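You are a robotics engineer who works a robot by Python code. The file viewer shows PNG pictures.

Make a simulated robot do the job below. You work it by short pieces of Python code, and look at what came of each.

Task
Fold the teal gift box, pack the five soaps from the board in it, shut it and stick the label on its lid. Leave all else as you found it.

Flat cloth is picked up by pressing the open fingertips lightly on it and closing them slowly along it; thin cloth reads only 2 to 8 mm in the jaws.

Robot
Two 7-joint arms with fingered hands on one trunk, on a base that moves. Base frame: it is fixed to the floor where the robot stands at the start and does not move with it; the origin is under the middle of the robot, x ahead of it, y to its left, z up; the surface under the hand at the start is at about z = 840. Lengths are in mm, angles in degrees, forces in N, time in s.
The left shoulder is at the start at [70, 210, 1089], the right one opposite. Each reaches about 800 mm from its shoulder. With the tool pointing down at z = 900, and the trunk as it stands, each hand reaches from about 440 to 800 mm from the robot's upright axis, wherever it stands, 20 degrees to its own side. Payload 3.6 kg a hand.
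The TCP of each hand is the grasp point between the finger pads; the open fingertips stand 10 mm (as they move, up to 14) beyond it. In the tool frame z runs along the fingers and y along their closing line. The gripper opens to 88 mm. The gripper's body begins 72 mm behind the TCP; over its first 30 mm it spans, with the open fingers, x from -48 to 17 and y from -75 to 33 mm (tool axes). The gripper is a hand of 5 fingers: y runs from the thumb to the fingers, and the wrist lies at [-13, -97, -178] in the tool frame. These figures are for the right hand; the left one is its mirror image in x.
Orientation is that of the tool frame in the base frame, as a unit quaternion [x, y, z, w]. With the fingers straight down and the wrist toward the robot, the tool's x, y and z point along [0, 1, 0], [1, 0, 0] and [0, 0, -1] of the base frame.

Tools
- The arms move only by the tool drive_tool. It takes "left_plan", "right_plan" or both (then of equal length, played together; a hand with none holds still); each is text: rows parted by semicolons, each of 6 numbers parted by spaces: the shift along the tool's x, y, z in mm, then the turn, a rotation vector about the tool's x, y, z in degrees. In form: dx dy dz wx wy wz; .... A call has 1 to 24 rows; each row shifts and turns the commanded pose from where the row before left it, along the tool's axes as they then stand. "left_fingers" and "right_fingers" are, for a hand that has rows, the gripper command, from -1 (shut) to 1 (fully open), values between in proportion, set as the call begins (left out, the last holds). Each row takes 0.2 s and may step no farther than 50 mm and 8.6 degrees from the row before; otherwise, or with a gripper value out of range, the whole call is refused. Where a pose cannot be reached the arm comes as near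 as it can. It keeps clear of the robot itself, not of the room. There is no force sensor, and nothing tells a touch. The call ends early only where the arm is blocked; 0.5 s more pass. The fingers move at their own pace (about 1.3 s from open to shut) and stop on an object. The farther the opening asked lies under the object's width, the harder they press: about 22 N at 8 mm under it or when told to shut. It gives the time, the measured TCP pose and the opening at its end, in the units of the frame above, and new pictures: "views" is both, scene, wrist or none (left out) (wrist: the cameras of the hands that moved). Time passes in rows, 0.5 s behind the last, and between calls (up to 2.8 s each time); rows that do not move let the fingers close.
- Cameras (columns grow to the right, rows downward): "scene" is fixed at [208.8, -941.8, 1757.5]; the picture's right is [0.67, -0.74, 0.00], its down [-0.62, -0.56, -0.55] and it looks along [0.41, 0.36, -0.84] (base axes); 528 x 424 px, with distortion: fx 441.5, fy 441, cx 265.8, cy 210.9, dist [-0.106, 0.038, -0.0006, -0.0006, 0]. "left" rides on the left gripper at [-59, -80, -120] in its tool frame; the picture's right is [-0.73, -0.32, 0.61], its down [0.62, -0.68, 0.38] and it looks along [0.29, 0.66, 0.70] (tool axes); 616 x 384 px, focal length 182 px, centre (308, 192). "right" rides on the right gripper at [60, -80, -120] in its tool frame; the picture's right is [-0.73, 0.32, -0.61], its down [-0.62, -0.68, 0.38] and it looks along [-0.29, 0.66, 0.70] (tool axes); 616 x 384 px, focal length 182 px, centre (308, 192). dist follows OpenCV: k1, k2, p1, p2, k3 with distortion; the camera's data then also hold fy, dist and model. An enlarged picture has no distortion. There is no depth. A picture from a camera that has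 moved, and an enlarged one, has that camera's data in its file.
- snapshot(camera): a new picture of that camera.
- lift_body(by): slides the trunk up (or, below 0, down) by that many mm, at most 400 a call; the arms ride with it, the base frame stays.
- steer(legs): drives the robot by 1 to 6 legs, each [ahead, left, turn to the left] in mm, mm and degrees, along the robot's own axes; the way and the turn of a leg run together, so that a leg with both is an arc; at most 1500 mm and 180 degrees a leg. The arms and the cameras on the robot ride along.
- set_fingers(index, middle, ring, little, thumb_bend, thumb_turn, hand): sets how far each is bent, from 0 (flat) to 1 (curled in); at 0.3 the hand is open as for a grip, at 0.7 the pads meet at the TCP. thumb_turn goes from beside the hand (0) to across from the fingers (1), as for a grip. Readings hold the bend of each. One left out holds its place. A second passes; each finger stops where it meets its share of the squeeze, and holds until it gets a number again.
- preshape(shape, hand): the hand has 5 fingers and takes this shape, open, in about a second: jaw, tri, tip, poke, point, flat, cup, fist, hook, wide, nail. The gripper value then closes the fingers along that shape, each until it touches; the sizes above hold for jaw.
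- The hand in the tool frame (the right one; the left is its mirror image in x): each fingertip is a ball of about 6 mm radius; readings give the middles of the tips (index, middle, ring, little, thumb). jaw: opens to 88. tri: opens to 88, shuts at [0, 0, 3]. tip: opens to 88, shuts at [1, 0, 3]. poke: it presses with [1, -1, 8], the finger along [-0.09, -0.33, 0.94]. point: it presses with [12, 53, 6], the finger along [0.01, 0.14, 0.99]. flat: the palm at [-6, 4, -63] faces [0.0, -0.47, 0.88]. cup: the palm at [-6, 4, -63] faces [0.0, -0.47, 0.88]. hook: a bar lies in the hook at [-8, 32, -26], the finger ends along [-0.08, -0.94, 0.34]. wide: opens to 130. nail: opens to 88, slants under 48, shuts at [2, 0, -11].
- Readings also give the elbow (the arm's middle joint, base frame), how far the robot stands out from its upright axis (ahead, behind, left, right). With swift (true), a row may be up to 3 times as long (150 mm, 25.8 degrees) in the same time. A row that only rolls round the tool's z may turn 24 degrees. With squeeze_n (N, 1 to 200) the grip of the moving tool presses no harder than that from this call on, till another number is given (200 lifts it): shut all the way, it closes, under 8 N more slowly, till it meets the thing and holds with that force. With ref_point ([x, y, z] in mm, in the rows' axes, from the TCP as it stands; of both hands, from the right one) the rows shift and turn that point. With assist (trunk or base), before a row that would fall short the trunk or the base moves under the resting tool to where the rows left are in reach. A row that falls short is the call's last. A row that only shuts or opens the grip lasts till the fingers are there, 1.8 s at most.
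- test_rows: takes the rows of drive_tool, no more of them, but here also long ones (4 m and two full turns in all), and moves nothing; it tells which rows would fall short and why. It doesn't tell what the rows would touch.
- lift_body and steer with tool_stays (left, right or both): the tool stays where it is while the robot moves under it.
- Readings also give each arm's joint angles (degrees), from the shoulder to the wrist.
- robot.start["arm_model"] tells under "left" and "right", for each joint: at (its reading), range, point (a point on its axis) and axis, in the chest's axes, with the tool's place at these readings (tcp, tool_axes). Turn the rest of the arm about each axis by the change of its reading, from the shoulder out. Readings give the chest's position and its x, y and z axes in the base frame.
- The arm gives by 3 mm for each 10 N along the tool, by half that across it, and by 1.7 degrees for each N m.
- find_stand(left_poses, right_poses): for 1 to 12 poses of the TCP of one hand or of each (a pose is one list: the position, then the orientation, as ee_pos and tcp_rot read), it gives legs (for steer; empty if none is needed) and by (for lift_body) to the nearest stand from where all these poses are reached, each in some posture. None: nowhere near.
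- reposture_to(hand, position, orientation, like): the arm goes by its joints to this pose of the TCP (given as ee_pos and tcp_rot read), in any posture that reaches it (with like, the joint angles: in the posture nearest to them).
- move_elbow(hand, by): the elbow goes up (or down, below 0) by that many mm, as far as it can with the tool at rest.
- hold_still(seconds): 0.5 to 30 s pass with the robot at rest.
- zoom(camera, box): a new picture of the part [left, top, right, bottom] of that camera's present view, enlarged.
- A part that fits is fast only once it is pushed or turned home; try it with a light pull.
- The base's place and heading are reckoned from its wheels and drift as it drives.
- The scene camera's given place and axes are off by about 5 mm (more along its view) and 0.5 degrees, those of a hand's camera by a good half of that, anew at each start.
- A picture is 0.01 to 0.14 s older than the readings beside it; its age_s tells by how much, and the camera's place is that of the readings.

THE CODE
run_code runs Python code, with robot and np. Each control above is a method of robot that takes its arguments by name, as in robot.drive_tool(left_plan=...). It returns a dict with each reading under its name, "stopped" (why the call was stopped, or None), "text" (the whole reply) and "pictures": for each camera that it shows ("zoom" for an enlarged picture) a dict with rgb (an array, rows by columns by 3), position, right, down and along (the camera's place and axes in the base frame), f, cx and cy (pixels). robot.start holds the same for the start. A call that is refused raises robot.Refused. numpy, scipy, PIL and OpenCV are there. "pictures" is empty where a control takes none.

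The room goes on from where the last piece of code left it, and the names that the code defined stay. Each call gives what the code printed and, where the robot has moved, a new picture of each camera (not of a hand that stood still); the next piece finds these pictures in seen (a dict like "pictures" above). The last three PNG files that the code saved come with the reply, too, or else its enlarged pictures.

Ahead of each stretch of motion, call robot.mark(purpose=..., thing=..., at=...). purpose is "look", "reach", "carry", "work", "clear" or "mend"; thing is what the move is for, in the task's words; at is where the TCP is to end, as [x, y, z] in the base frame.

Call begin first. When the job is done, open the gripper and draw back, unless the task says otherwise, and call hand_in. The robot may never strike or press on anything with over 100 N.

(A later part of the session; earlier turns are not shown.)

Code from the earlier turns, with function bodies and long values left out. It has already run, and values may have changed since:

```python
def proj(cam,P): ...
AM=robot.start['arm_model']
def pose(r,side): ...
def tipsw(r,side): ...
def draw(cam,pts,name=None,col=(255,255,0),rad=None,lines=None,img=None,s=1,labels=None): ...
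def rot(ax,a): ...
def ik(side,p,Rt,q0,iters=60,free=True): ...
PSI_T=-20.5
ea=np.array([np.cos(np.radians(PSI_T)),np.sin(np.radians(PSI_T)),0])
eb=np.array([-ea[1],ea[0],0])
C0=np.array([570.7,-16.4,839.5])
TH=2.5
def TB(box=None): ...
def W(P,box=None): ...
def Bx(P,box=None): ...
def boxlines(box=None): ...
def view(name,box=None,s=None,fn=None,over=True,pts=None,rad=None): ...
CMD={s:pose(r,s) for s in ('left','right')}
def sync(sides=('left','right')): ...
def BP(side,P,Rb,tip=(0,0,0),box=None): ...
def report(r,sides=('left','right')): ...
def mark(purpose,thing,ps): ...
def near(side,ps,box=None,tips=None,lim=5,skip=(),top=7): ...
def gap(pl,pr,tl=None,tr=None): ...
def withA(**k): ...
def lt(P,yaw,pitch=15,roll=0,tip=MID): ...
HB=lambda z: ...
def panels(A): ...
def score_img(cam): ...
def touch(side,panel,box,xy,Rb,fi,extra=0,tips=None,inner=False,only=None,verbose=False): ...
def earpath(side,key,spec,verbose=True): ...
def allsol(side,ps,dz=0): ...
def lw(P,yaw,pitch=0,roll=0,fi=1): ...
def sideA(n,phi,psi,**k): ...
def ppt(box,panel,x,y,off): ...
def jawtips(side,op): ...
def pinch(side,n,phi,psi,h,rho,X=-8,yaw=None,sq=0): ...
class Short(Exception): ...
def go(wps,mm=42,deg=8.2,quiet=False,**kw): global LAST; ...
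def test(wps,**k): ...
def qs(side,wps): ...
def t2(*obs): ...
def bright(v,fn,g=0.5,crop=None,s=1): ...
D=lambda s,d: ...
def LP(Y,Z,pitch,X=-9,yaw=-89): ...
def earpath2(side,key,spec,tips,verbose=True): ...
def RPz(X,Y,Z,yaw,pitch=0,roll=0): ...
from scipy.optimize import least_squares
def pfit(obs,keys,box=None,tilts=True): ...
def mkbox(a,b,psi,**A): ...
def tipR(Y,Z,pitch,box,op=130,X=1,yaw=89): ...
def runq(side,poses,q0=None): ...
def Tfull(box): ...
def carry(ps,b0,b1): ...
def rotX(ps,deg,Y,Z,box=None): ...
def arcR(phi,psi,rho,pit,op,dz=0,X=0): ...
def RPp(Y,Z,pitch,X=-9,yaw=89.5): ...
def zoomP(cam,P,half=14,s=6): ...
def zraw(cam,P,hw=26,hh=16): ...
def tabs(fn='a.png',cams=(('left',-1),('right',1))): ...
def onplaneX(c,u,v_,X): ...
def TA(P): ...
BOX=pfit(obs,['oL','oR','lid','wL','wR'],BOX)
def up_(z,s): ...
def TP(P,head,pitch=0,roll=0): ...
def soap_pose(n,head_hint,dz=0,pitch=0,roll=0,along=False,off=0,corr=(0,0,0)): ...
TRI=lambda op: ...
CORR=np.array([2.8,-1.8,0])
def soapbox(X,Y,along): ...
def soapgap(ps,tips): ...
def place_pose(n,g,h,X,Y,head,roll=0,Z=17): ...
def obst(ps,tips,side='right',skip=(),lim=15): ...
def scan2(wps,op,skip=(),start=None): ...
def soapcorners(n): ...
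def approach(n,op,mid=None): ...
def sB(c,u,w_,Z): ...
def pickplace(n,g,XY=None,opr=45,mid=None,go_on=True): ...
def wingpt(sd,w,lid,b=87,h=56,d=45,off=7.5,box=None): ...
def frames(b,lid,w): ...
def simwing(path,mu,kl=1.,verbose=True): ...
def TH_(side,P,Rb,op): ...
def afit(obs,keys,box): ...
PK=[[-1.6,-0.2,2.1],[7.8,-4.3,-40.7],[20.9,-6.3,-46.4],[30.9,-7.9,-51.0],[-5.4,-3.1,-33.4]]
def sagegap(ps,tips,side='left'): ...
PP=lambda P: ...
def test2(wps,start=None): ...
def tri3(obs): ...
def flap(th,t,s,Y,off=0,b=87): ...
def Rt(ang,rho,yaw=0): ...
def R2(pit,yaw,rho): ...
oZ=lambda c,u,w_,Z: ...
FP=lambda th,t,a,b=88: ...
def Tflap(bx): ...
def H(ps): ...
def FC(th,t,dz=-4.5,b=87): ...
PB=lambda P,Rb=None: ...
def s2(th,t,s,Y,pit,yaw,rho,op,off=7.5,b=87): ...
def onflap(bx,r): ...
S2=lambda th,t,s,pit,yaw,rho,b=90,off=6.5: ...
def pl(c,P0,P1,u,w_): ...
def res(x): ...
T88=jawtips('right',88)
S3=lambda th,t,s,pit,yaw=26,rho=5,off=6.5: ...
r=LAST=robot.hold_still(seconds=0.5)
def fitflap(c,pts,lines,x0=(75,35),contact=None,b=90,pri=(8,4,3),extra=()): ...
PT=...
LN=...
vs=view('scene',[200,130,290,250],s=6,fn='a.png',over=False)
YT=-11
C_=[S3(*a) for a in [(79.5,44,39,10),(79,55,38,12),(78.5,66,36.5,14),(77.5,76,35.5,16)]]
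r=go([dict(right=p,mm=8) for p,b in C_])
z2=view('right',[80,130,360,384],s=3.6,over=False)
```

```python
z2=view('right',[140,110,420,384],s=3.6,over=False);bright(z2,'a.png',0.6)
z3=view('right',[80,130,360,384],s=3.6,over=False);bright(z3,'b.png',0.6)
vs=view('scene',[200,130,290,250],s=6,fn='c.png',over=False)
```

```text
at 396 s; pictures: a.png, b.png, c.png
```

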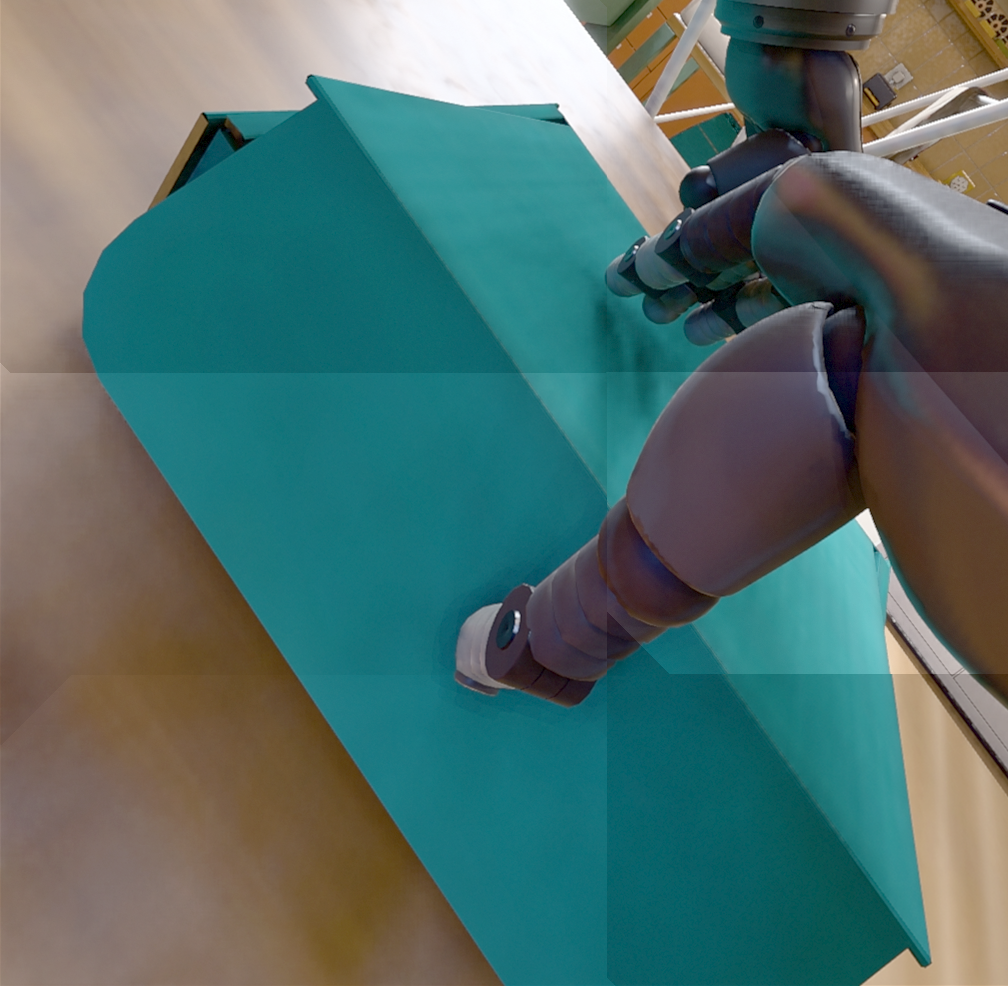

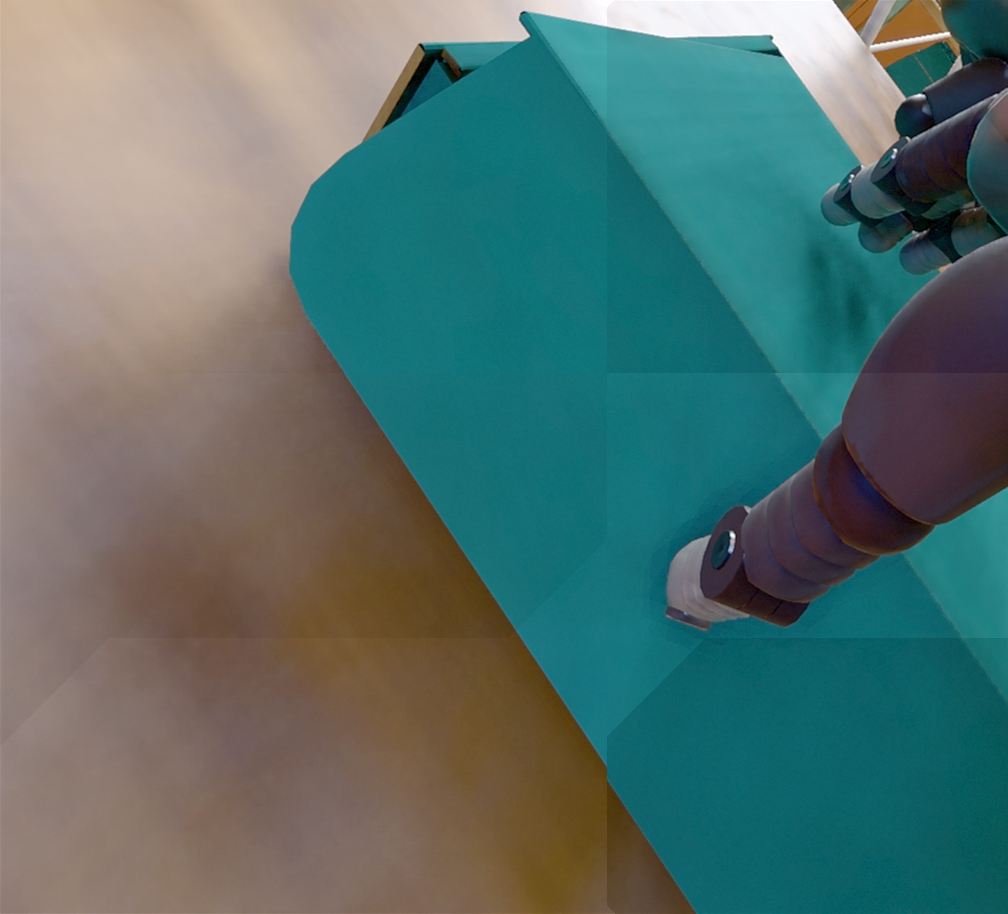

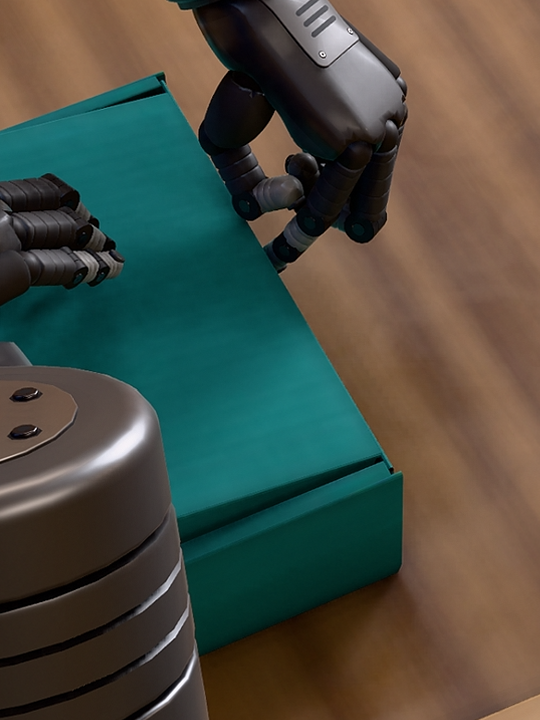

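```python
r=LAST=robot.hold_still(seconds=0.5);report(r);print(r['text'][:600])
b1=fitflap(z2,[(309,79,'lidL'),(926,966,'lidR'),(206,113,'FL'),(556,105,'BL')],dict(tip=[(100,378),(502,985)],sL=[(316,101),(150,211)],sR=[(908,950),(860,985)]),x0=(79,60),contact='t',pri=(20,20,10),extra=[(vs,402,472,'BR'),(vs,163,73,'BL'),(vs,400,572,'BR0')])
```

```text
left t 398.3 tcpB [82.9 11.6 62.1] ypr [-51.2   0.5 -20.2] err [ 3.8 -0.8  1.7] 0.5deg open 0.1 
  q [78.2, 19.5, -104.6, 57.5, 130.6, -41.6, -33.6] elbowB [-161.  263.  334.] bend [0.73, 0.93, 0.95, 0.96, 1.0, 1.0] 
  tips [[-3.5, -4.3, 0.5], [8.3, -2.8, -39.0], [21.4, -6.0, -45.4], [31.4, -7.1, -52.1], [-4.8, -3.0, -33.7]] 
  tipsB [[77.5, 12.7, 62.8], [97.5, 27.3, 95.8], [106.7, 38.9, 97.2], [115.1, 47.2, 100.1], [86.4, 18.6, 95.4]]
right t 398.3 tcpB [-49.1   8.8  87.7] ypr [26.2 14.5 -2. ] err [-3.6 -2.  -0.1] 0.2deg open 78.9 
  q [92.0, 17.5, -125.6, 119.7, 15.6, -68.7, 110.7] elbowB [-114. -297.  396.] bend [0.31, 0.3, 0.3, 0.31, 0.38, 0.97] 
  tips [[4.8, 48.1, 3.4], [-8.7, 49.8, 2.9], [-23.0, 50.2, 0.7], [-36.0, 46.8, -16.0], [0.0, -50.2, 0.0]] 
  tipsB [[-8.8, 34.4, 96.3], [-1.5, 23.0, 97.7], [4.7, 10.1, 100.4], [3.4, -4.3, 116.2], [-92.5, -13.0, 75.1]]
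t: 398.3
left_ee_pos: [680.5, -470.8, 901.9]
left_tcp_rot: [0.977, 0.119, -0.174, 0.025]
left_opening: 0.1
left_shape: poke
left_bend: [0.73, 0.93, 0.95, 0.96, 1.0, 1.0]
left_fingertips: [[-3.5, -4.3, 0.5], [8.3, -2.8, -39.0], [21.4, -6.0, -45.4], [31.4, -7.1, -52.1], [-4.8, -3.0, -33.7]]
left_joint angles: [78.2, 19.5, -104.6, 57.5, 130.6, -41.6, -33.6]
left_elbow: [565.3, -140.1, 1173.9]
right_ee_pos: [559.8, -417.5, 927.5]
right_tcp_rot: [0.692, 0.71, 0.078, 0.101]
right_opening: 78.9
right_shape: jaw
right_bend: [0.31, 0.3, 0.3, 0.31, 0.38, 0.97]
right_fingertips: [[4.8, 48.1, 3.4], [-8.7,
th,t,dX,dY,dpsi [79.  69.7 -2.3 -0.   2.1] [ 0.9 -1.3  2.   0.4 -1.3  0.1 -0.5  0.9 -1.8  1.5 -0.5 -0.3 -1.6  0.9  0.5  1.4  1.2  2.1 -1.6 -1.6  0.4 -0.1 -0.   0.2]
thumb s 33.5 Y -13.0 off 9.0 abs lid 79.0
at 399 s; pictures: scene
```

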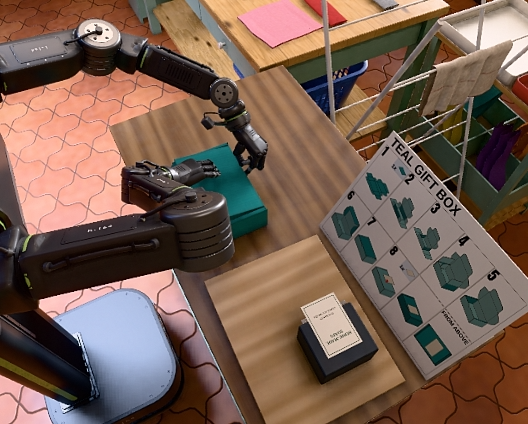

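```python
BOX['O']=b1['O'];BOX['psi']=b1['psi'];YT=-11
sh=lambda ps,d:(ps[0]+TB()[:3,:3]@np.array(d,float),ps[1])
print('thumb now',Bx(tipsw(r,'right'))[4].round(1),'cmd thumb',Bx(CMD['right'][0]+CMD['right'][1]@np.array(T88[4])).round(1),'model',flap(79,70,33.5,YT,8,b=90)[0].round(1))
C_=[S3(*a,yaw=24,off=5) for a in [(75,78,33,16),(69,87,32.5,16),(62.5,95,32,16),(58,104,31.5,16),(56.5,109,31,16)]]
for p,b in C_: print(Bx(p[0]).round(),near('right',p,b,T88,lim=7),gap(pose(LAST,'left'),p,PK,T88))
mark('work','front flap of the lid',C_[-1][0])
r=go([dict(right=p,mm=10) for p,b in C_]);print('target',flap(56.5,109,31,YT,8,b=90)[0].round(1))
z2=view('right',[90,70,430,384],s=3,over=False);bright(z2,'a.png',0.6);draw(z2,tipsw(r,'right'),'b.png',lines=boxlines(C_[-1][1]),rad=6)
```

```text
thumb now [-90.5  -9.8  75.1] cmd thumb [-86.3  -7.9  73.9] model [-91.5 -11.   74.5]
[-41.   9.  96.] thumbtip/t -3, indextip/lid 6 (41, 'thumb0', 'middle2')
[-35.   9. 110.] thumbtip/t -4 (39, 'thumb0', 'middletip')
[-27.   9. 124.] thumbtip/t -4 (28, 'camera', 'index1')
[-19.   9. 133.] thumbtip/t -3 (20, 'camera', 'index1')
[-15.   9. 136.] thumbtip/t -3 (18, 'camera', 'index1')
right t 401.3 tcpB [-18.6   8.1 136.9] ypr [24.3 14.6 -1.5] err [-3.4 -1.2  0.7] 0.2deg open 79.8 
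  q [99.2, 20.8, -122.3, 120.1, 23.6, -63.5, 105.7] elbowB [-128. -311.  433.] bend [0.31, 0.3, 0.3, 0.31, 0.38, 0.96] 
  tips [[4.8, 48.1, 3.4], [-8.7, 49.8, 2.9], [-23.0, 50.2, 0.7], [-36.0, 46.8, -16.0], [-0.7, -51.7, 0.3]] 
  tipsB [[22.5, 32.1, 145.6], [29.5, 20.5, 146.9], [35.2, 7.4, 149.5], [33.5, -7.1, 165.1], [-63.7, -13.5, 123.6]]
target [-61.7 -11.  122.9]
at 403 s; pictures: scene, right, a.png, b.png
```

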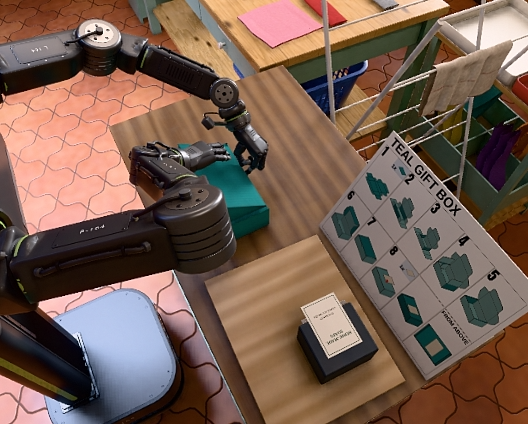

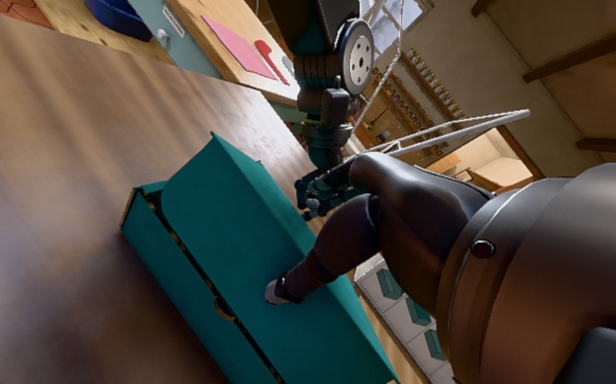

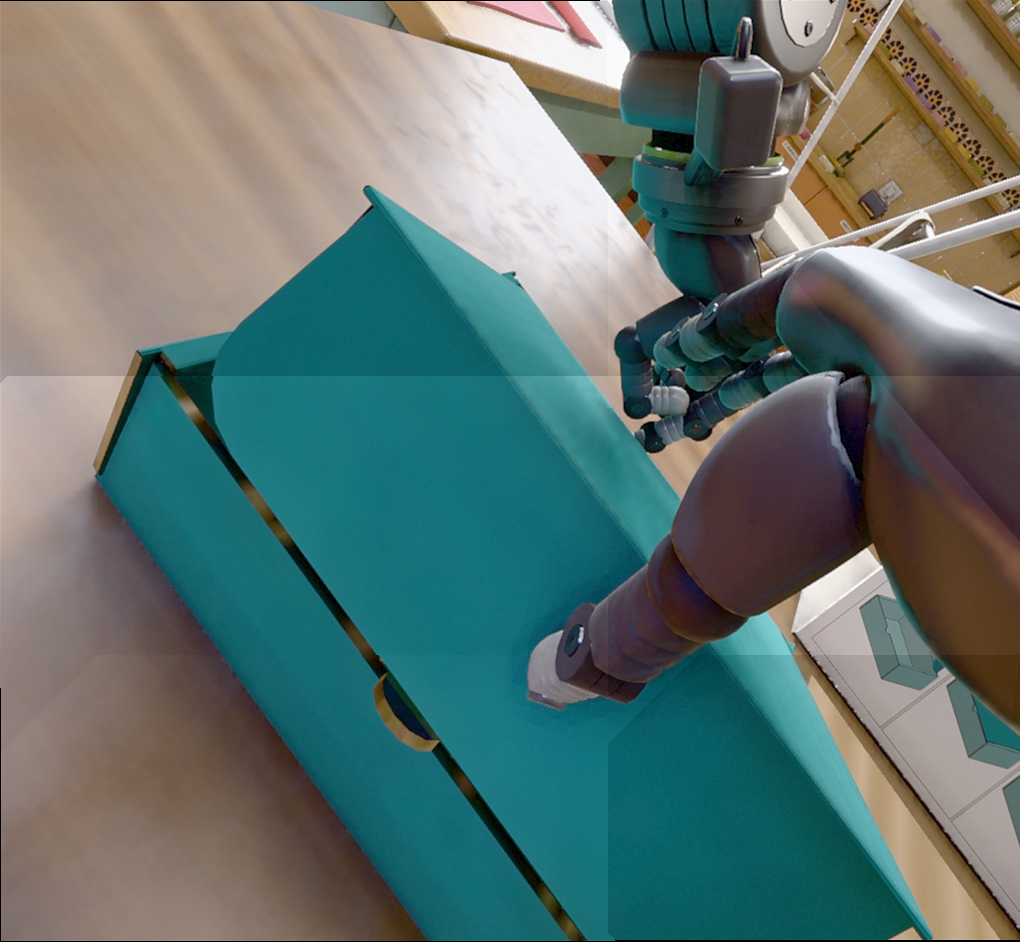

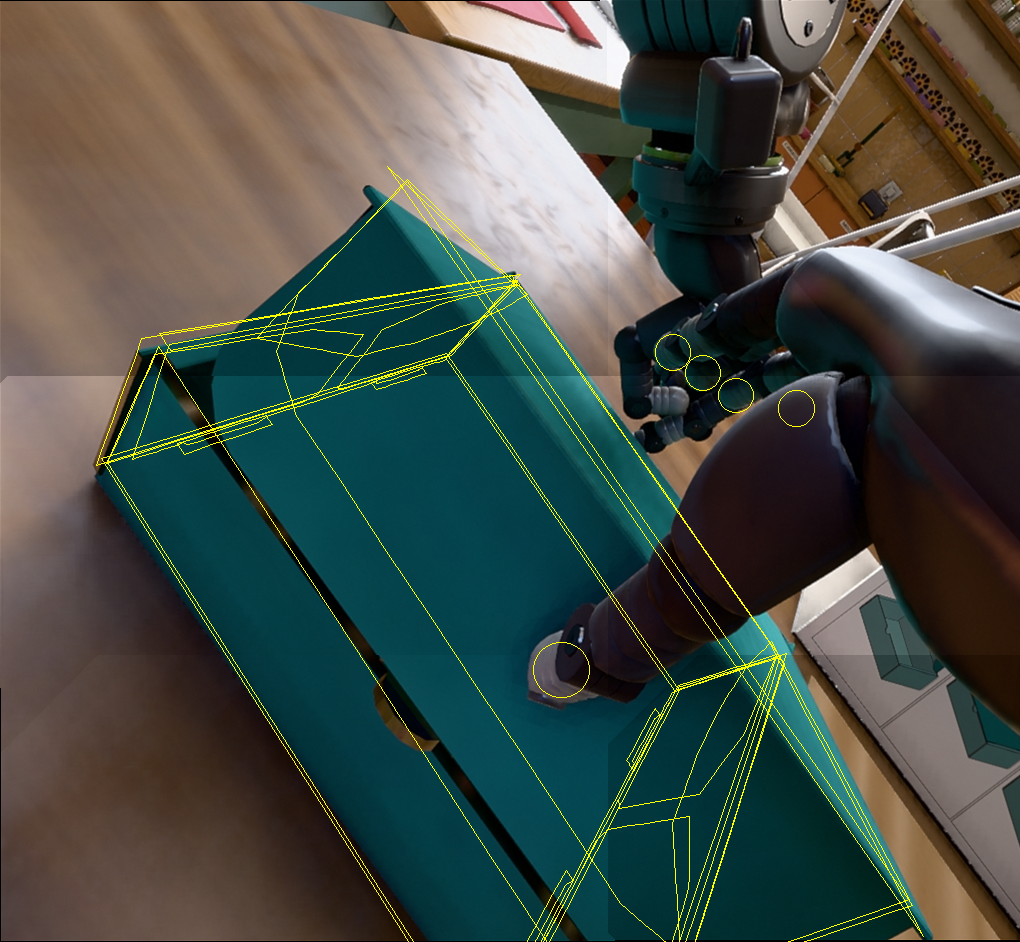

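```python
b1=fitflap(z2,[(367,189,'lidL'),(140,351,'FL'),(514,273,'BL'),(95,472,'FL0')],dict(tip=[(228,450),(387,671),(436,738)],sL=[(372,208),(240,324)],hinge=[(500,372),(640,553),(920,925)],front=[(160,375),(372,672),(570,940)],foot=[(100,482),(418,938)]),x0=(60,98),contact='t',pri=(20,20,10))
print('tip outer',ppt(b1,'t',356,0,1.5).round(1),'tip inner',ppt(b1,'t',356,0,-1.5).round(1),'wall inner top',ppt(b1,'f',-143.5,0,-1.5).round(1))
z3=view('right',[190,260,270,345],s=6,over=False);bright(z3,'a.png',0.6)
z4=view('right',[120,160,200,240],s=6,over=False);bright(z4,'b.png',0.6)
vs=view('scene',[200,130,290,250],s=6,fn='c.png',over=False)
```

```text
th,t,dX,dY,dpsi [59.4 99.7  2.8 -1.8  2.1] [-0.  -0.5 -0.4 -1.8 -0.2 -2.  -0.5  0.   0.2  0.5  0.7  1.9  2.4 -1.6 -0.3  1.1  0.9  0.8  2.5 -0.4 -2.1  1.2  0.1 -0.1  0.2]
thumb s 24.7 Y -13.5 off 5.2 abs lid 59.4
tip outer [-75.8   0.   81.3] tip inner [-73.    0.   80.3] wall inner top [-71.5   0.   71.2]
at 408 s; pictures: a.png, b.png, c.png
```

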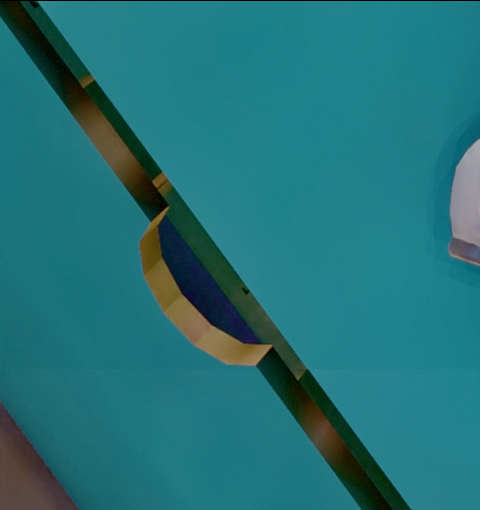

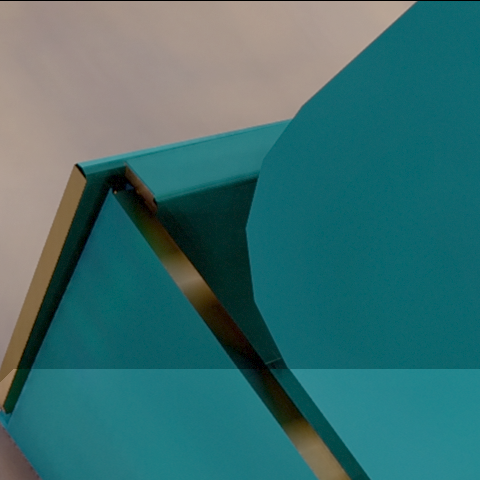

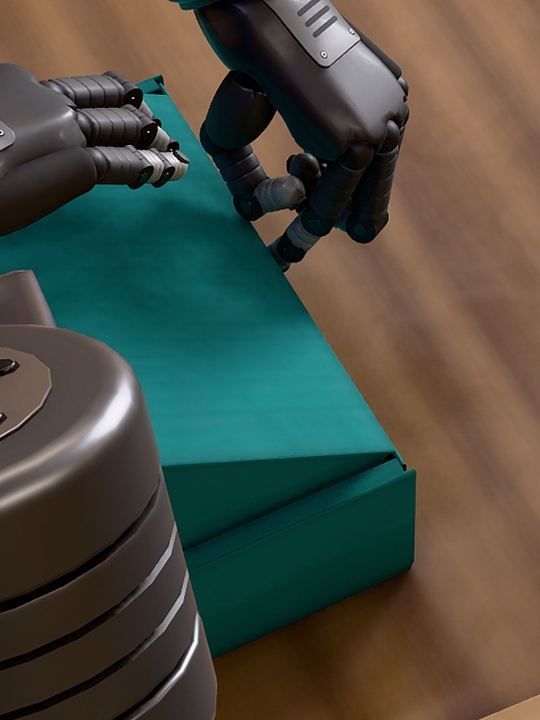

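```python
BOX['O']=b1['O'];BOX['psi']=b1['psi']
r=go([dict(right=D('right',(4.2,0.8,-0.8)),n=2)])
z2=view('right',[90,70,430,384],s=3,over=False);bright(z2,'a.png',0.6)
```

```text
right t 411.3 tcpB [-18.   10.7 136.8] ypr [22.2 14.6 -1.5] err [-4.7 -1.8  1.4] 0.1deg open 79.9 
  q [100.0, 20.3, -123.0, 119.4, 23.9, -62.5, 106.1] elbowB [-142. -302.  435.] bend [0.31, 0.3, 0.3, 0.31, 0.38, 0.97] 
  tips [[4.8, 48.1, 3.4], [-8.7, 49.8, 2.9], [-23.0, 50.2, 0.7], [-36.0, 46.8, -16.0], [-0.8, -50.7, -0.6]] 
  tipsB [[23.9, 33.3, 145.5], [30.4, 21.4, 146.8], [35.7, 8.1, 149.4], [33.5, -6.4, 165.0], [-63.2, -9.0, 124.6]]
at 414 s; pictures: scene, right, a.png
```

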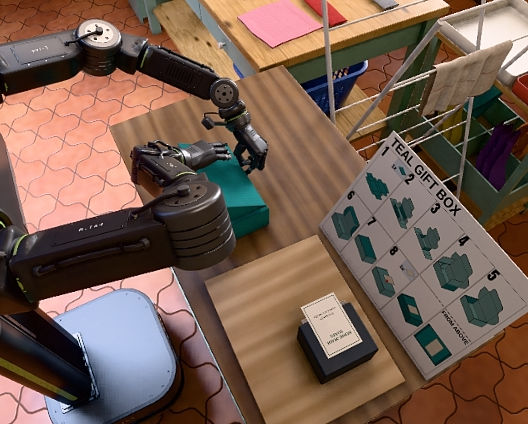

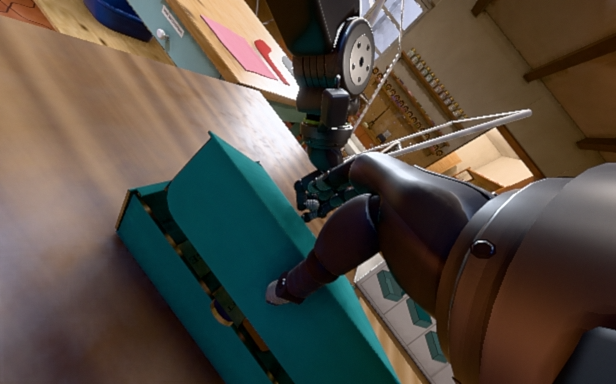

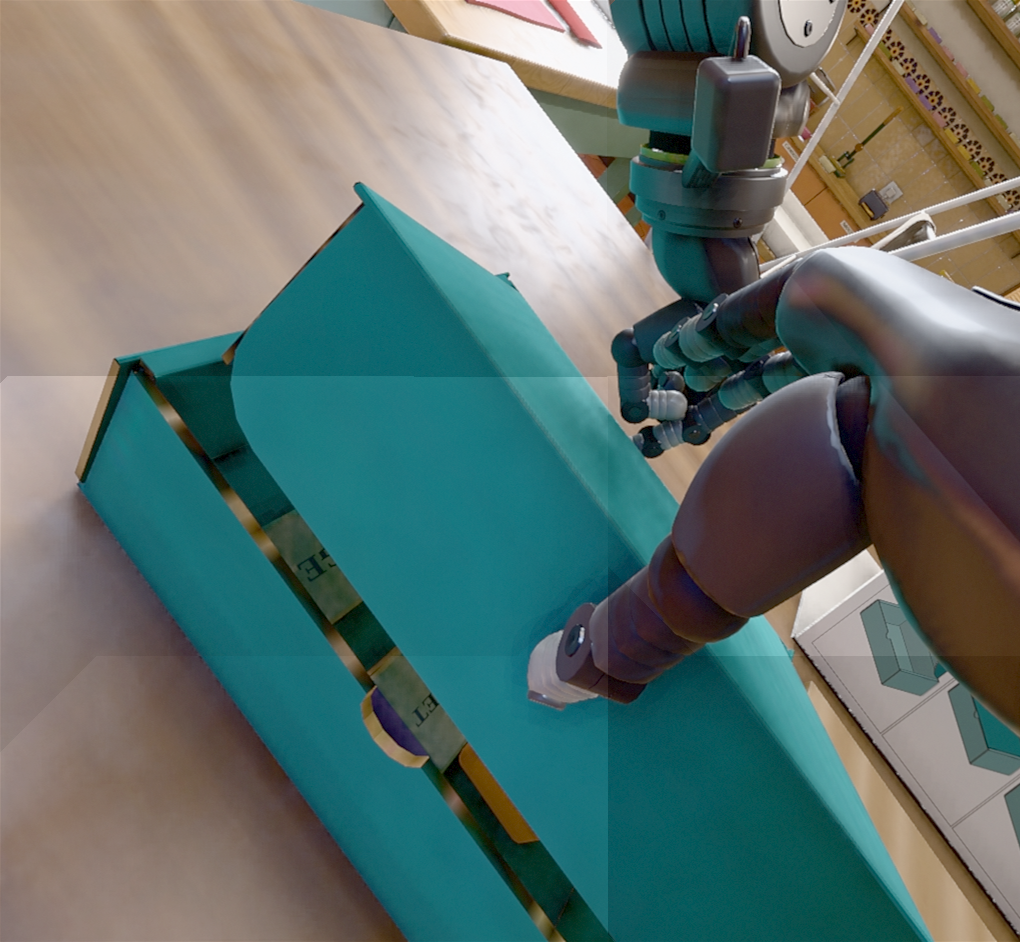

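```python
b1=fitflap(z2,[(358,186,'lidL'),(118,360,'FL'),(509,274,'BL'),(79,481,'FL0')],dict(tip=[(250,444),(397,646),(607,938)],hinge=[(500,375),(640,558),(920,925)],front=[(139,380),(362,685),(545,940)],foot=[(83,490),(407,938)]),x0=(59,108),contact='t',pri=(20,20,10))
print('tip outer',ppt(b1,'t',356,0,1.5).round(1),'radius',np.linalg.norm((ppt(b1,'t',356,0,1.5)-[73.5,0,71.5])))
BOX['O']=b1['O'];BOX['psi']=b1['psi'];th0=b1['A']['lid'];t0=b1['A']['t']
cth=Bx(CMD['right'][0]+CMD['right'][1]@np.array(T88[4]));Rb0=TB()[:3,:3].T@CMD['right'][1];mth=Bx(tipsw(r,'right'))[4]
def dn(dth,dx,dpit):
    v=mth-[73.5,0,71.5];P=cth+rot('y',-dth)@v-v+[dx,0,0];return BP('right',P,rot('y',-dpit)@Rb0,tip=T88[4])
E_=[(5,0,-1),(10,-1,-3.5),(14,-2.5,-6),(17,-4,-8)]
for a in E_:
    p=dn(*a);bx=withA(lid=th0+a[0],t=t0-a[0]*.45);print(Bx(p[0]).round(),(Bx(p[0]+p[1]@np.array(T88[4]))-cth+mth).round(),near('right',p,bx,T88,lim=12,skip=('t',)),gap(pose(LAST,'left'),p,PK,T88))
if np.linalg.norm((ppt(b1,'t',356,0,1.5)-[73.5,0,71.5]))<143.5:
    mark('work','lid of the teal gift box',dn(*E_[-1]));r=go([dict(right=dn(*a)) for a in E_])
    z2=view('right',[90,70,430,384],s=3,over=False);bright(z2,'a.png',0.6)
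```

```text
th,t,dX,dY,dpsi [ 58.6 107.7   0.8   0.3   0.6] [ 0.7  0.5  1.  -1.3 -0.5 -1.2 -0.   0.8  0.6  0.5 -0.3 -1.  -0.2  1.3  1.   1.3  0.7 -0.4 -0.3  2.5  0.   0.   0.1]
thumb s 24.7 Y -9.0 off 8.6 abs lid 58.6
tip outer [-66.6   0.   80.4] radius 140.3880958241002
[-18.  12. 122.] [-68.  -9. 112.] thumb1/lid 7, thumbtip/lid 8 (25, 'thumb0', 'middletip')
[-21.  12. 108.] [-72.  -9. 100.] thumb1/lid 4, thumbtip/lid 7 (22, 'thumb0', 'middletip')
[-24.  12.  96.] [-75.  -9.  90.] thumb1/lid 3, indextip/lid 4, middletip/lid 5, thumbtip/lid 6, thumbtip/f 8, ringtip/lid 9, thumb0/lid 11 (19, 'thumb0', 'middle2')
[-26.  12.  87.] [-78.  -9.  82.] indextip/lid -4, middletip/lid -3, thumbtip/f 1, ringtip/lid 1, thumb1/lid 2, thumbtip/lid 6, thumb0/lid 10 (21, 'thumb0', 'middle2')
right t 415.5 tcpB [-29.1  10.9  87.8] ypr [21.8  7.8  1.2] err [-3.  -1.4  1.2] 0.7deg open 78.5 
  q [95.3, 19.4, -124.5, 114.8, 26.2, -57.1, 105.5] elbowB [-138. -295.  410.] bend [0.3, 0.3, 0.3, 0.31, 0.38, 0.97] 
  tips [[5.6, 48.3, 2.2], [-9.0, 50.4, 3.1], [-23.0, 50.2, 0.7], [-36.0, 46.8, -16.0], [0.0, -49.6, 0.4]] 
  tipsB [[13.6, 33.9, 92.3], [21.0, 21.2, 91.4], [25.8, 8.0, 93.4], [25.5, -6.5, 109.3], [-74.7, -7.1, 80.7]]
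at 418 s; pictures: scene, right, a.png
```

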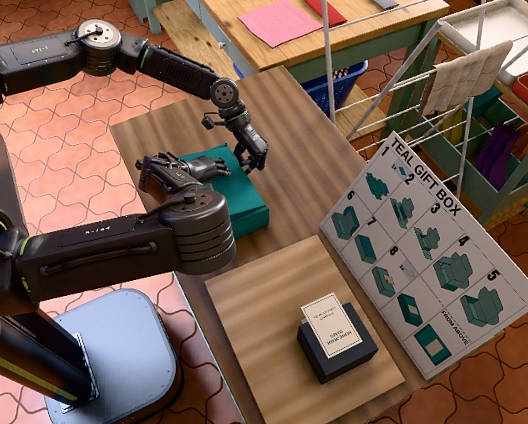

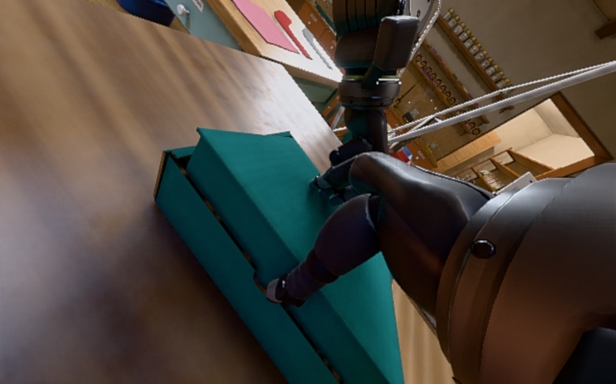

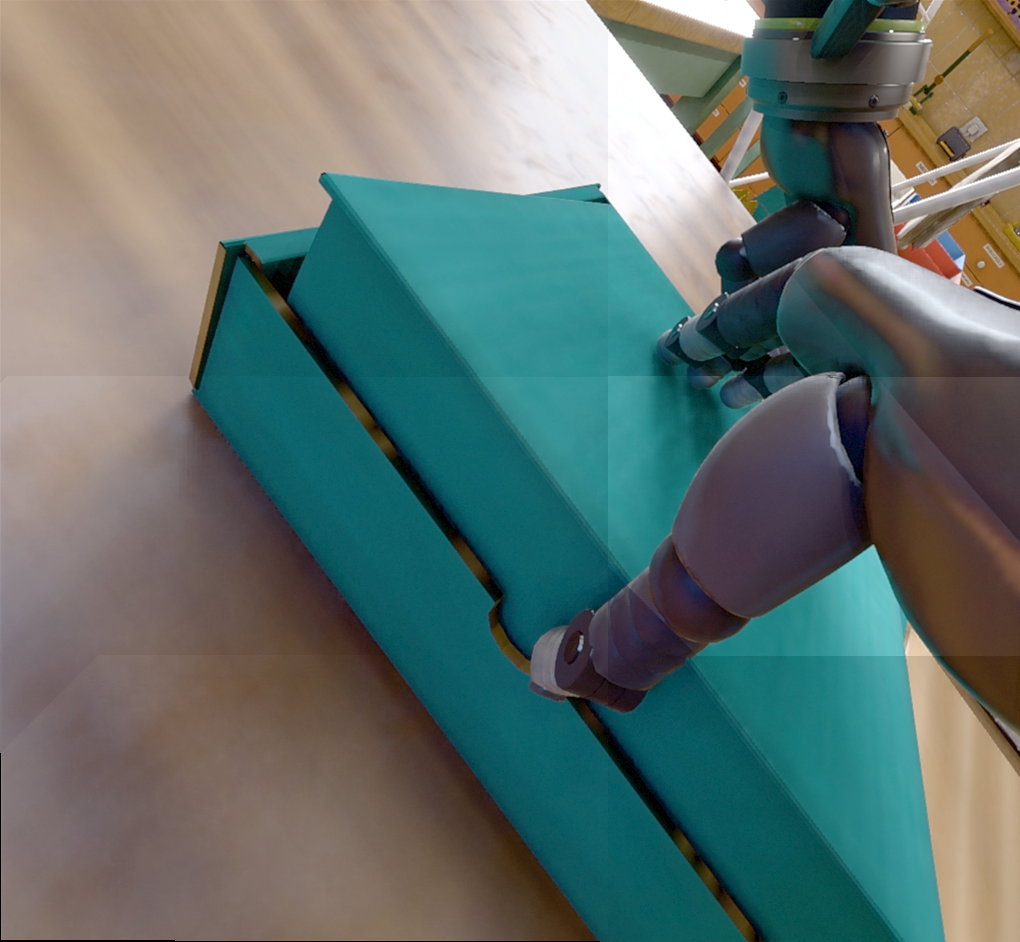

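```python
Rb0=TB()[:3,:3].T@CMD['right'][1];cm=Bx(CMD['right'][0]+CMD['right'][1]@np.array(T88[1]))
def pr(dx,dz,dpit): return BP('right',cm+[dx,0,dz],rot('y',-dpit)@Rb0,tip=T88[1])
F_=[(-7,0.5,0),(-8,-6,-3.5),(-8.5,-12,-7),(-8.5,-16.5,-9.5)]
for a in F_:
    p=pr(*a);print(Bx(p[0]+p[1]@np.array(T88[4])).round(1),Bx(p[0]+p[1]@np.array(T88[1])).round(1),gap(pose(LAST,'left'),p,PK,T88))
mark('work','lid of the teal gift box',pr(*F_[-1]))
r=go([dict(right=pr(*F_[0]),left=D('left',(4,0,0)))]+[dict(right=pr(*a)) for a in F_[1:]])
z2=view('right',[90,70,430,384],s=3,over=False);bright(z2,'a.png',0.6)
vs=view('scene',[200,130,290,250],s=6,fn='c.png',over=False)
```

```text
[-79.   -5.8  79.4] [16.7 22.4 90.1] (27, 'thumb0', 'middle2')
[-80.5  -5.8  78.7] [15.7 22.4 83.6] (27, 'thumb1', 'middle2')
[-81.1  -5.8  78.6] [15.2 22.4 77.6] (26, 'thumb1', 'middle2')
[-81.   -5.8  78.3] [15.2 22.4 73.1] (26, 'thumb1', 'middle2')
left t 420.4 tcpB [85.2  6.  61.1] ypr [-55.9   0.3 -20.2] err [ 2.5 -1.2  0.7] 0.4deg open 0.1 
  q [77.9, 18.8, -104.0, 55.9, 130.8, -42.5, -34.3] elbowB [-142.  277.  330.] bend [0.71, 0.93, 0.95, 0.96, 1.0, 1.0] 
  tips [[-2.5, -0.6, 2.4], [8.3, -2.8, -39.0], [21.4, -6.0, -45.4], [31.4, -7.1, -52.1], [-4.8, -3.0, -33.7]] 
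  tipsB [[82.2, 4.7, 59.7], [101.1, 20.5, 94.8], [111.3, 31.3, 96.3], [120.3, 38.8, 99.1], [89.3, 12.7, 94.4]]
right t 420.4 tcpB [-34.6  11.5  82.9] ypr [21.2 -0.2  4.5] err [-0.2 -0.9  4.6] 1.5deg open 82.8 
  q [97.1, 18.8, -124.7, 111.1, 38.6, -49.6, 100.1] elbowB [-142. -294.  420.] bend [0.31, 0.3, 0.3, 0.31, 0.34, 0.97] 
  tips [[4.2, 49.5, 2.7], [-9.3, 49.9, 2.7], [-22.5, 50.2, 0.5], [-36.0, 46.8, -16.0], [0.1, -50.1, 1.1]] 
  tipsB [[9.9, 33.5, 80.4], [15.2, 21.1, 79.3], [20.3, 8.7, 80.5], [22.5, -6.2, 95.9], [-81.4, -6.5, 82.0]]
at 420 s; pictures: scene, right, a.png, c.png
```

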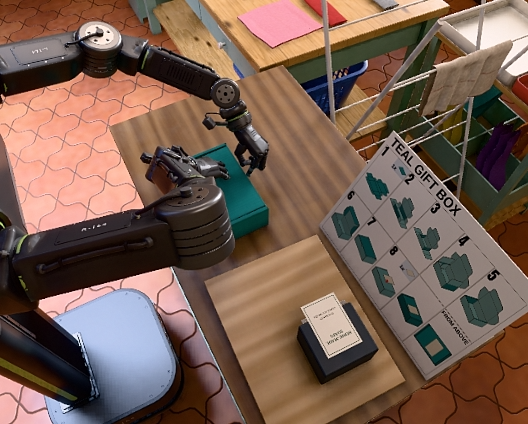

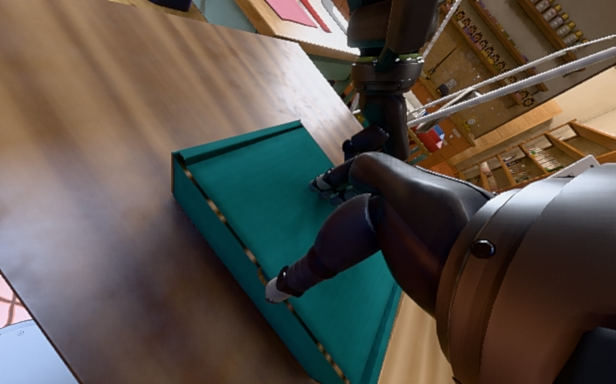

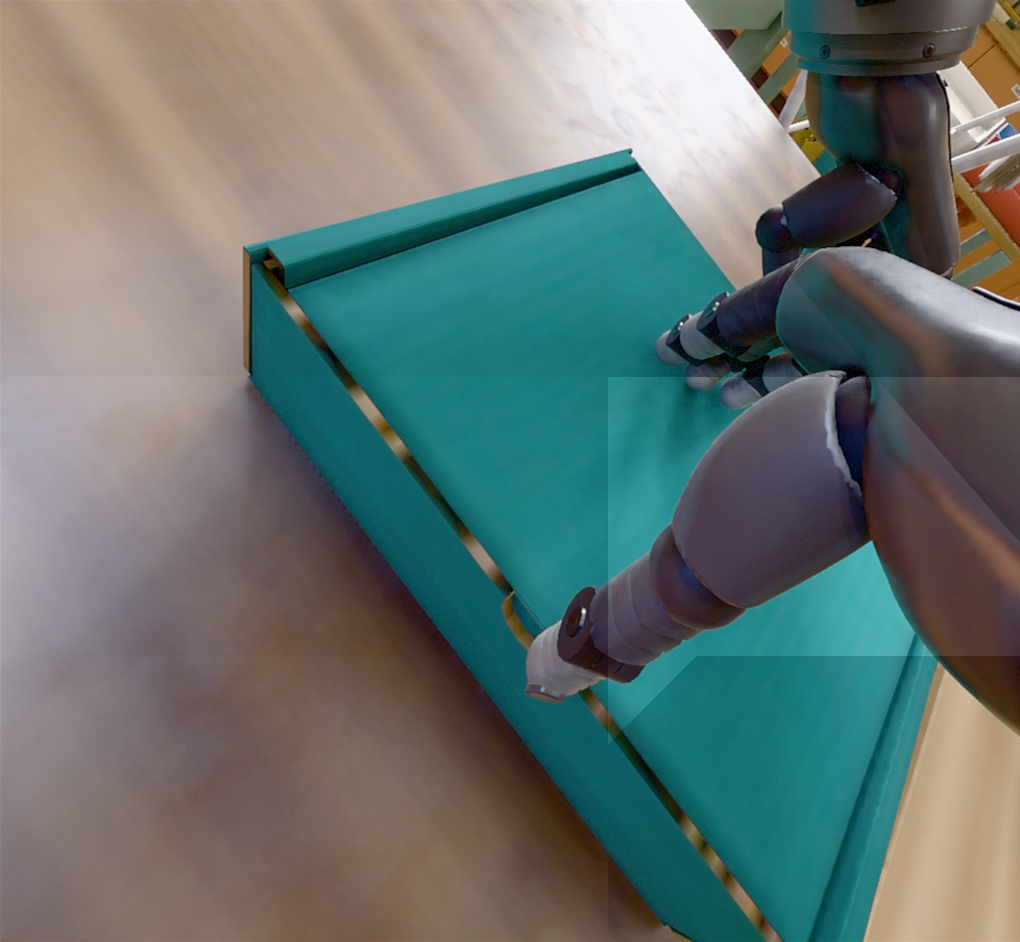

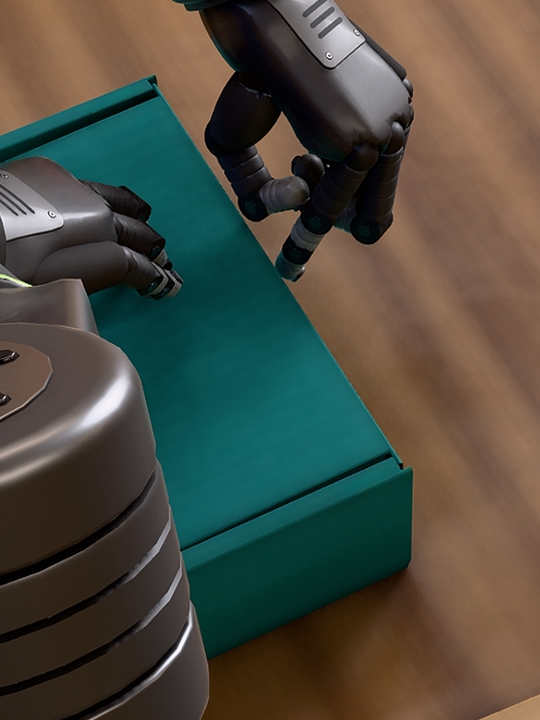

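```python
zl=view('left',[325,0,425,80],s=6,over=False);bright(zl,'a.png',0.8)
zs=view('scene',[290,285,385,390],s=6,fn='b.png',over=False)
vs=view('scene',[165,135,280,255],s=6,fn='c.png',over=False)
print(TA(W((0,0,0))),BOX['psi']-PSI_T)
```

```text
[ 179.6 -393.6  839.8] 0.26942921906998407
at 420 s; pictures: a.png, b.png, c.png
```

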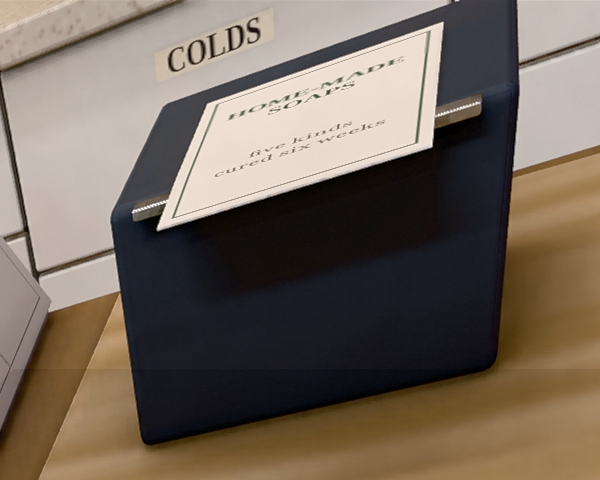

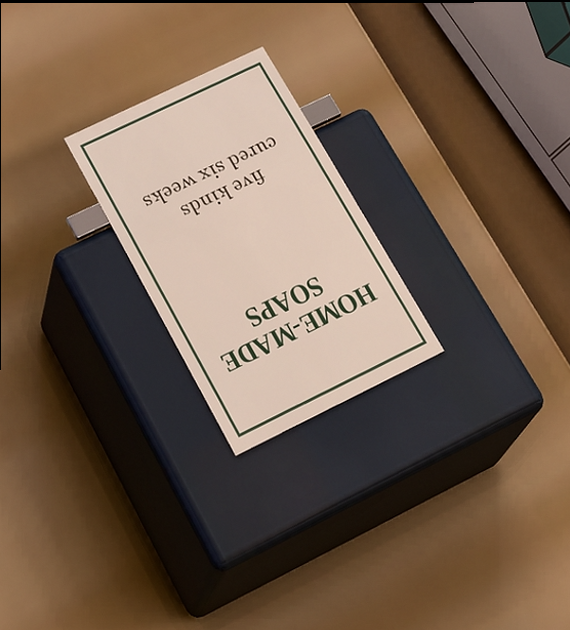

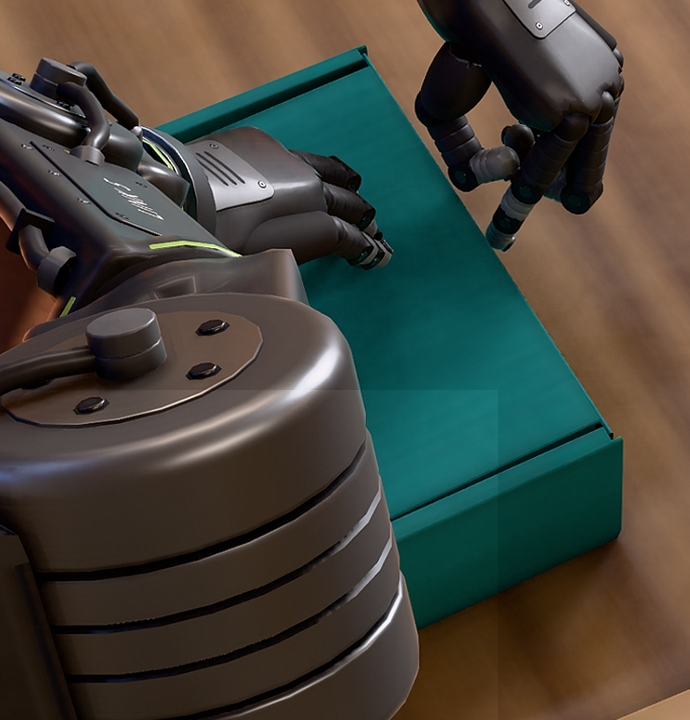

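```python
LC=[]
for a,b in [((433,147),(64,139)),((157,231),(263,47)),((207,104),(444,351)),((443,23),(236,456)),((481,99),(67,217)),((133,211),(331,93))]:
    P,e=tri3([(zl,*a,0),(zs,*b,1)]);LC.append(W(P));print(TA(W(P)).round(1),e)
LC=np.array(LC)
def Tw(a,b,z): return np.array([*(C0[:2]+a*ea[:2]+b*eb[:2]),z])
def Rsup(head,tilt): return rot('z',PSI_T+head)@rot('y',tilt)@np.array([[0,0,1],[-1,0,0],[0,-1,0.]])   # palm up, z forward, y down
def Rpro(head,tilt): return rot('z',PSI_T+head)@rot('y',tilt)@np.array([[0,0,1],[1,0,0],[0,1,0.]])
print(np.linalg.det(Rsup(0,0)),np.linalg.det(Rpro(0,0)))
rng=np.random.default_rng(0);lo,hi=np.array(AM['right']['range']).T
c_=np.array(LAST['chest position']);A__=np.array(LAST['chest axes']).T
def sols(side,ps,n=40):
    lo,hi=np.array(AM[side]['range']).T;o=[]
    for i in range(n):
        q,e=ik(side,A__.T@(ps[0]-c_),A__.T@ps[1],rng.uniform(lo,hi)*0.8+0.1*(lo+hi),iters=120)
        if e<1:o.append(q)
    return np.array(o)
for nm,ps in [('sup-60',(Tw(228,-761,922),Rsup(-60,0))),('sup-40',(Tw(215,-761,922),Rsup(-40,0))),('pro-60',(Tw(228,-761,922),Rpro(-60,40))),('place sup',(W((-45,-25,110)),Rsup(32,20)))]:
    S_=sols('right',ps);print(nm,len(S_))
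    if len(S_):
        m=np.minimum(S_-lo,hi-S_).min(1)
        for i in np.argsort(-m)[:6]: print('   ',S_[i].round(),m[i].round())
```

```text
[ 196.2 -751.4  923.2] 0.2
[ 272.1 -754.8  923.1] 0.3
[ 267.1 -867.6  924.7] 0.7
[ 191.6 -864.4  924.6] 0.3
[ 183.6 -774.8  924.3] 0.0
[ 282.7 -779.4  923.7] 0.1
1.0 1.0
sup-60 16
    [  95.   29. -142.   91. -132.   77.  144.] 4.0
    [  94.   30. -141.   91.   48.  -77.  -37.] 4.0
    [  94.   30. -141.   91. -132.   78.  143.] 3.0
    [  94.   30. -141.   91. -132.   78.  143.] 3.0
    [  94.   30. -141.   91. -132.   78.  143.] 3.0
    [  95.   28. -144.   91.   49.  -76.  -35.] 3.0
sup-40 21
    [  8. -10.  14. 106. 147.  61.  25.] 13.0
    [  6.  10.  -3. 106. 154.  72.  45.] 9.0
    [  9. -16.  18. 106. 145.  58.  19.] 7.0
    [  94.   43. -140.  106.   24.  -74.  -44.] 7.0
    [  87.   48. -130.  106.   21.  -76.  -50.] 5.0
    [ 11. -18.  21. 105. 145.  56.  16.] 5.0
pro-60 25
    [ 10.  -2.  -1.  90. -83. -62.  78.] 19.0
    [  10.    1.   -3.   90.   99.   64. -102.] 17.0
    [ 10.   1.  -3.  90. -81. -64.  78.] 17.0
    [ 11.   9. -12.  90. -73. -72.  80.] 9.0
    [  11.  -15.   13.   90.   84.   48. -103.] 8.0
    [ 12.  13. -17.  90. -69. -77.  82.] 4.0
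place sup 15
    [  71.   36.  -98.  125. -145.   68.   67.] 13.0
    [  68.   36.  -96.  125. -145.   69.   65.] 12.0
    [  63.   37.  -91.  125. -146.   71.   61.] 10.0
    [  60.   37.  -87.  125. -146.   73.   59.] 8.0
    [  59.   37.  -86.  125. -146.   73.   58.] 8.0
    [  52.   36.  -78.  125. -148.   77.   53.] 4.0
at 420 s; pictures: none, as the robot has not moved
```

```python
def best(ps,dz=0,n=14):
    o=[]
    for i in range(n):
        q0=np.array([85,35,-125,110,30,-60,-70.])+rng.normal(0,1,7)*[20,15,20,10,15,5,25]
        q,e=ik('right',A__.T@(ps[0]-c_-[0,0,dz]),A__.T@ps[1],np.clip(q0,lo,hi),iters=80)
        if e<1:o.append((np.minimum(q-lo,hi-q).min(),q))
    return max(o,key=lambda x:x[0]) if o else (-1,np.zeros(7))
for dz in (0,-100):
  for head in (-60,-45,-30):
    for tilt in (-10,0):
        m,q=best((Tw(220,-761,923),Rsup(head,tilt)),dz);print('pick ',dz,head,tilt,round(m),q.round())
    for tilt in (10,20):
        m,q=best((W((-45,-32,105)),rot('z',PSI_T+0.3)@rot('y',tilt)@rot('z',head+92.5-PSI_T)@Rsup(0,0)),dz);print('place',dz,head+92,tilt,round(m),q.round())
```

```text
pick  0 -60 -10 -1 [0. 0. 0. 0. 0. 0. 0.]
pick  0 -60 0 3 [  95.   31. -142.   93.   47.  -78.  -36.]
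place 0 32 10 17 [  88.   35. -125.  127.   12.  -51.  -81.]
place 0 32 20 19 [  84.   39. -115.  125.   33.  -47.  -98.]
pick  0 -45 -10 0 [  15.   31.  -31.  100.  -27.  -81. -101.]
pick  0 -45 0 6 [  94.   40. -140.  102.   30.  -75.  -42.]
place 0 47 10 21 [  77.   46. -112.  123.   24.  -33. -114.]
place 0 47 20 23 [  90.   42. -123.  121.   41.  -26. -114.]
pick  0 -30 -10 5 [  62.   57. -104.  106.   -5.  -76.  -63.]
pick  0 -30 0 13 [  90.   52. -134.  108.   14.  -68.  -54.]
place 0 62 10 24 [  84.   47. -120.  116.   53.  -13. -148.]
place 0 62 20 6 [ 102.   35. -141.  113.    2.    2.  -77.]
pick  -100 -60 -10 -1 [0. 0. 0. 0. 0. 0. 0.]
pick  -100 -60 0 2 [  25.  -17.   13.  104.  -57.  -79. -147.]
place -100 32 10 8 [ 102.   39. -119.  136.   32.  -52.  -89.]
place -100 32 20 12 [  79.   44.  -89.  132.   52.  -63. -114.]
pick  -100 -45 -10 -1 [0. 0. 0. 0. 0. 0. 0.]
pick  -100 -45 0 4 [ 112.   43. -143.  113.   40.  -77.  -48.]
place -100 47 10 12 [  79.   51.  -95.  132.   48.  -45. -130.]
place -100 47 20 16 [ 102.   47. -116.  128.   65.  -33. -127.]
pick  -100 -30 -10 4 [ 107.   53. -143.  119.   13.  -77.  -53.]
pick  -100 -30 0 10 [ 108.   58. -136.  119.   25.  -71.  -64.]
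place -100 62 10 18 [ 106.   48. -127.  125.   73.  -15. -154.]
place -100 62 20 0 [  87.   53. -100.  121.   94.  -35. -172.]
at 420 s; pictures: none, as the robot has not moved
```

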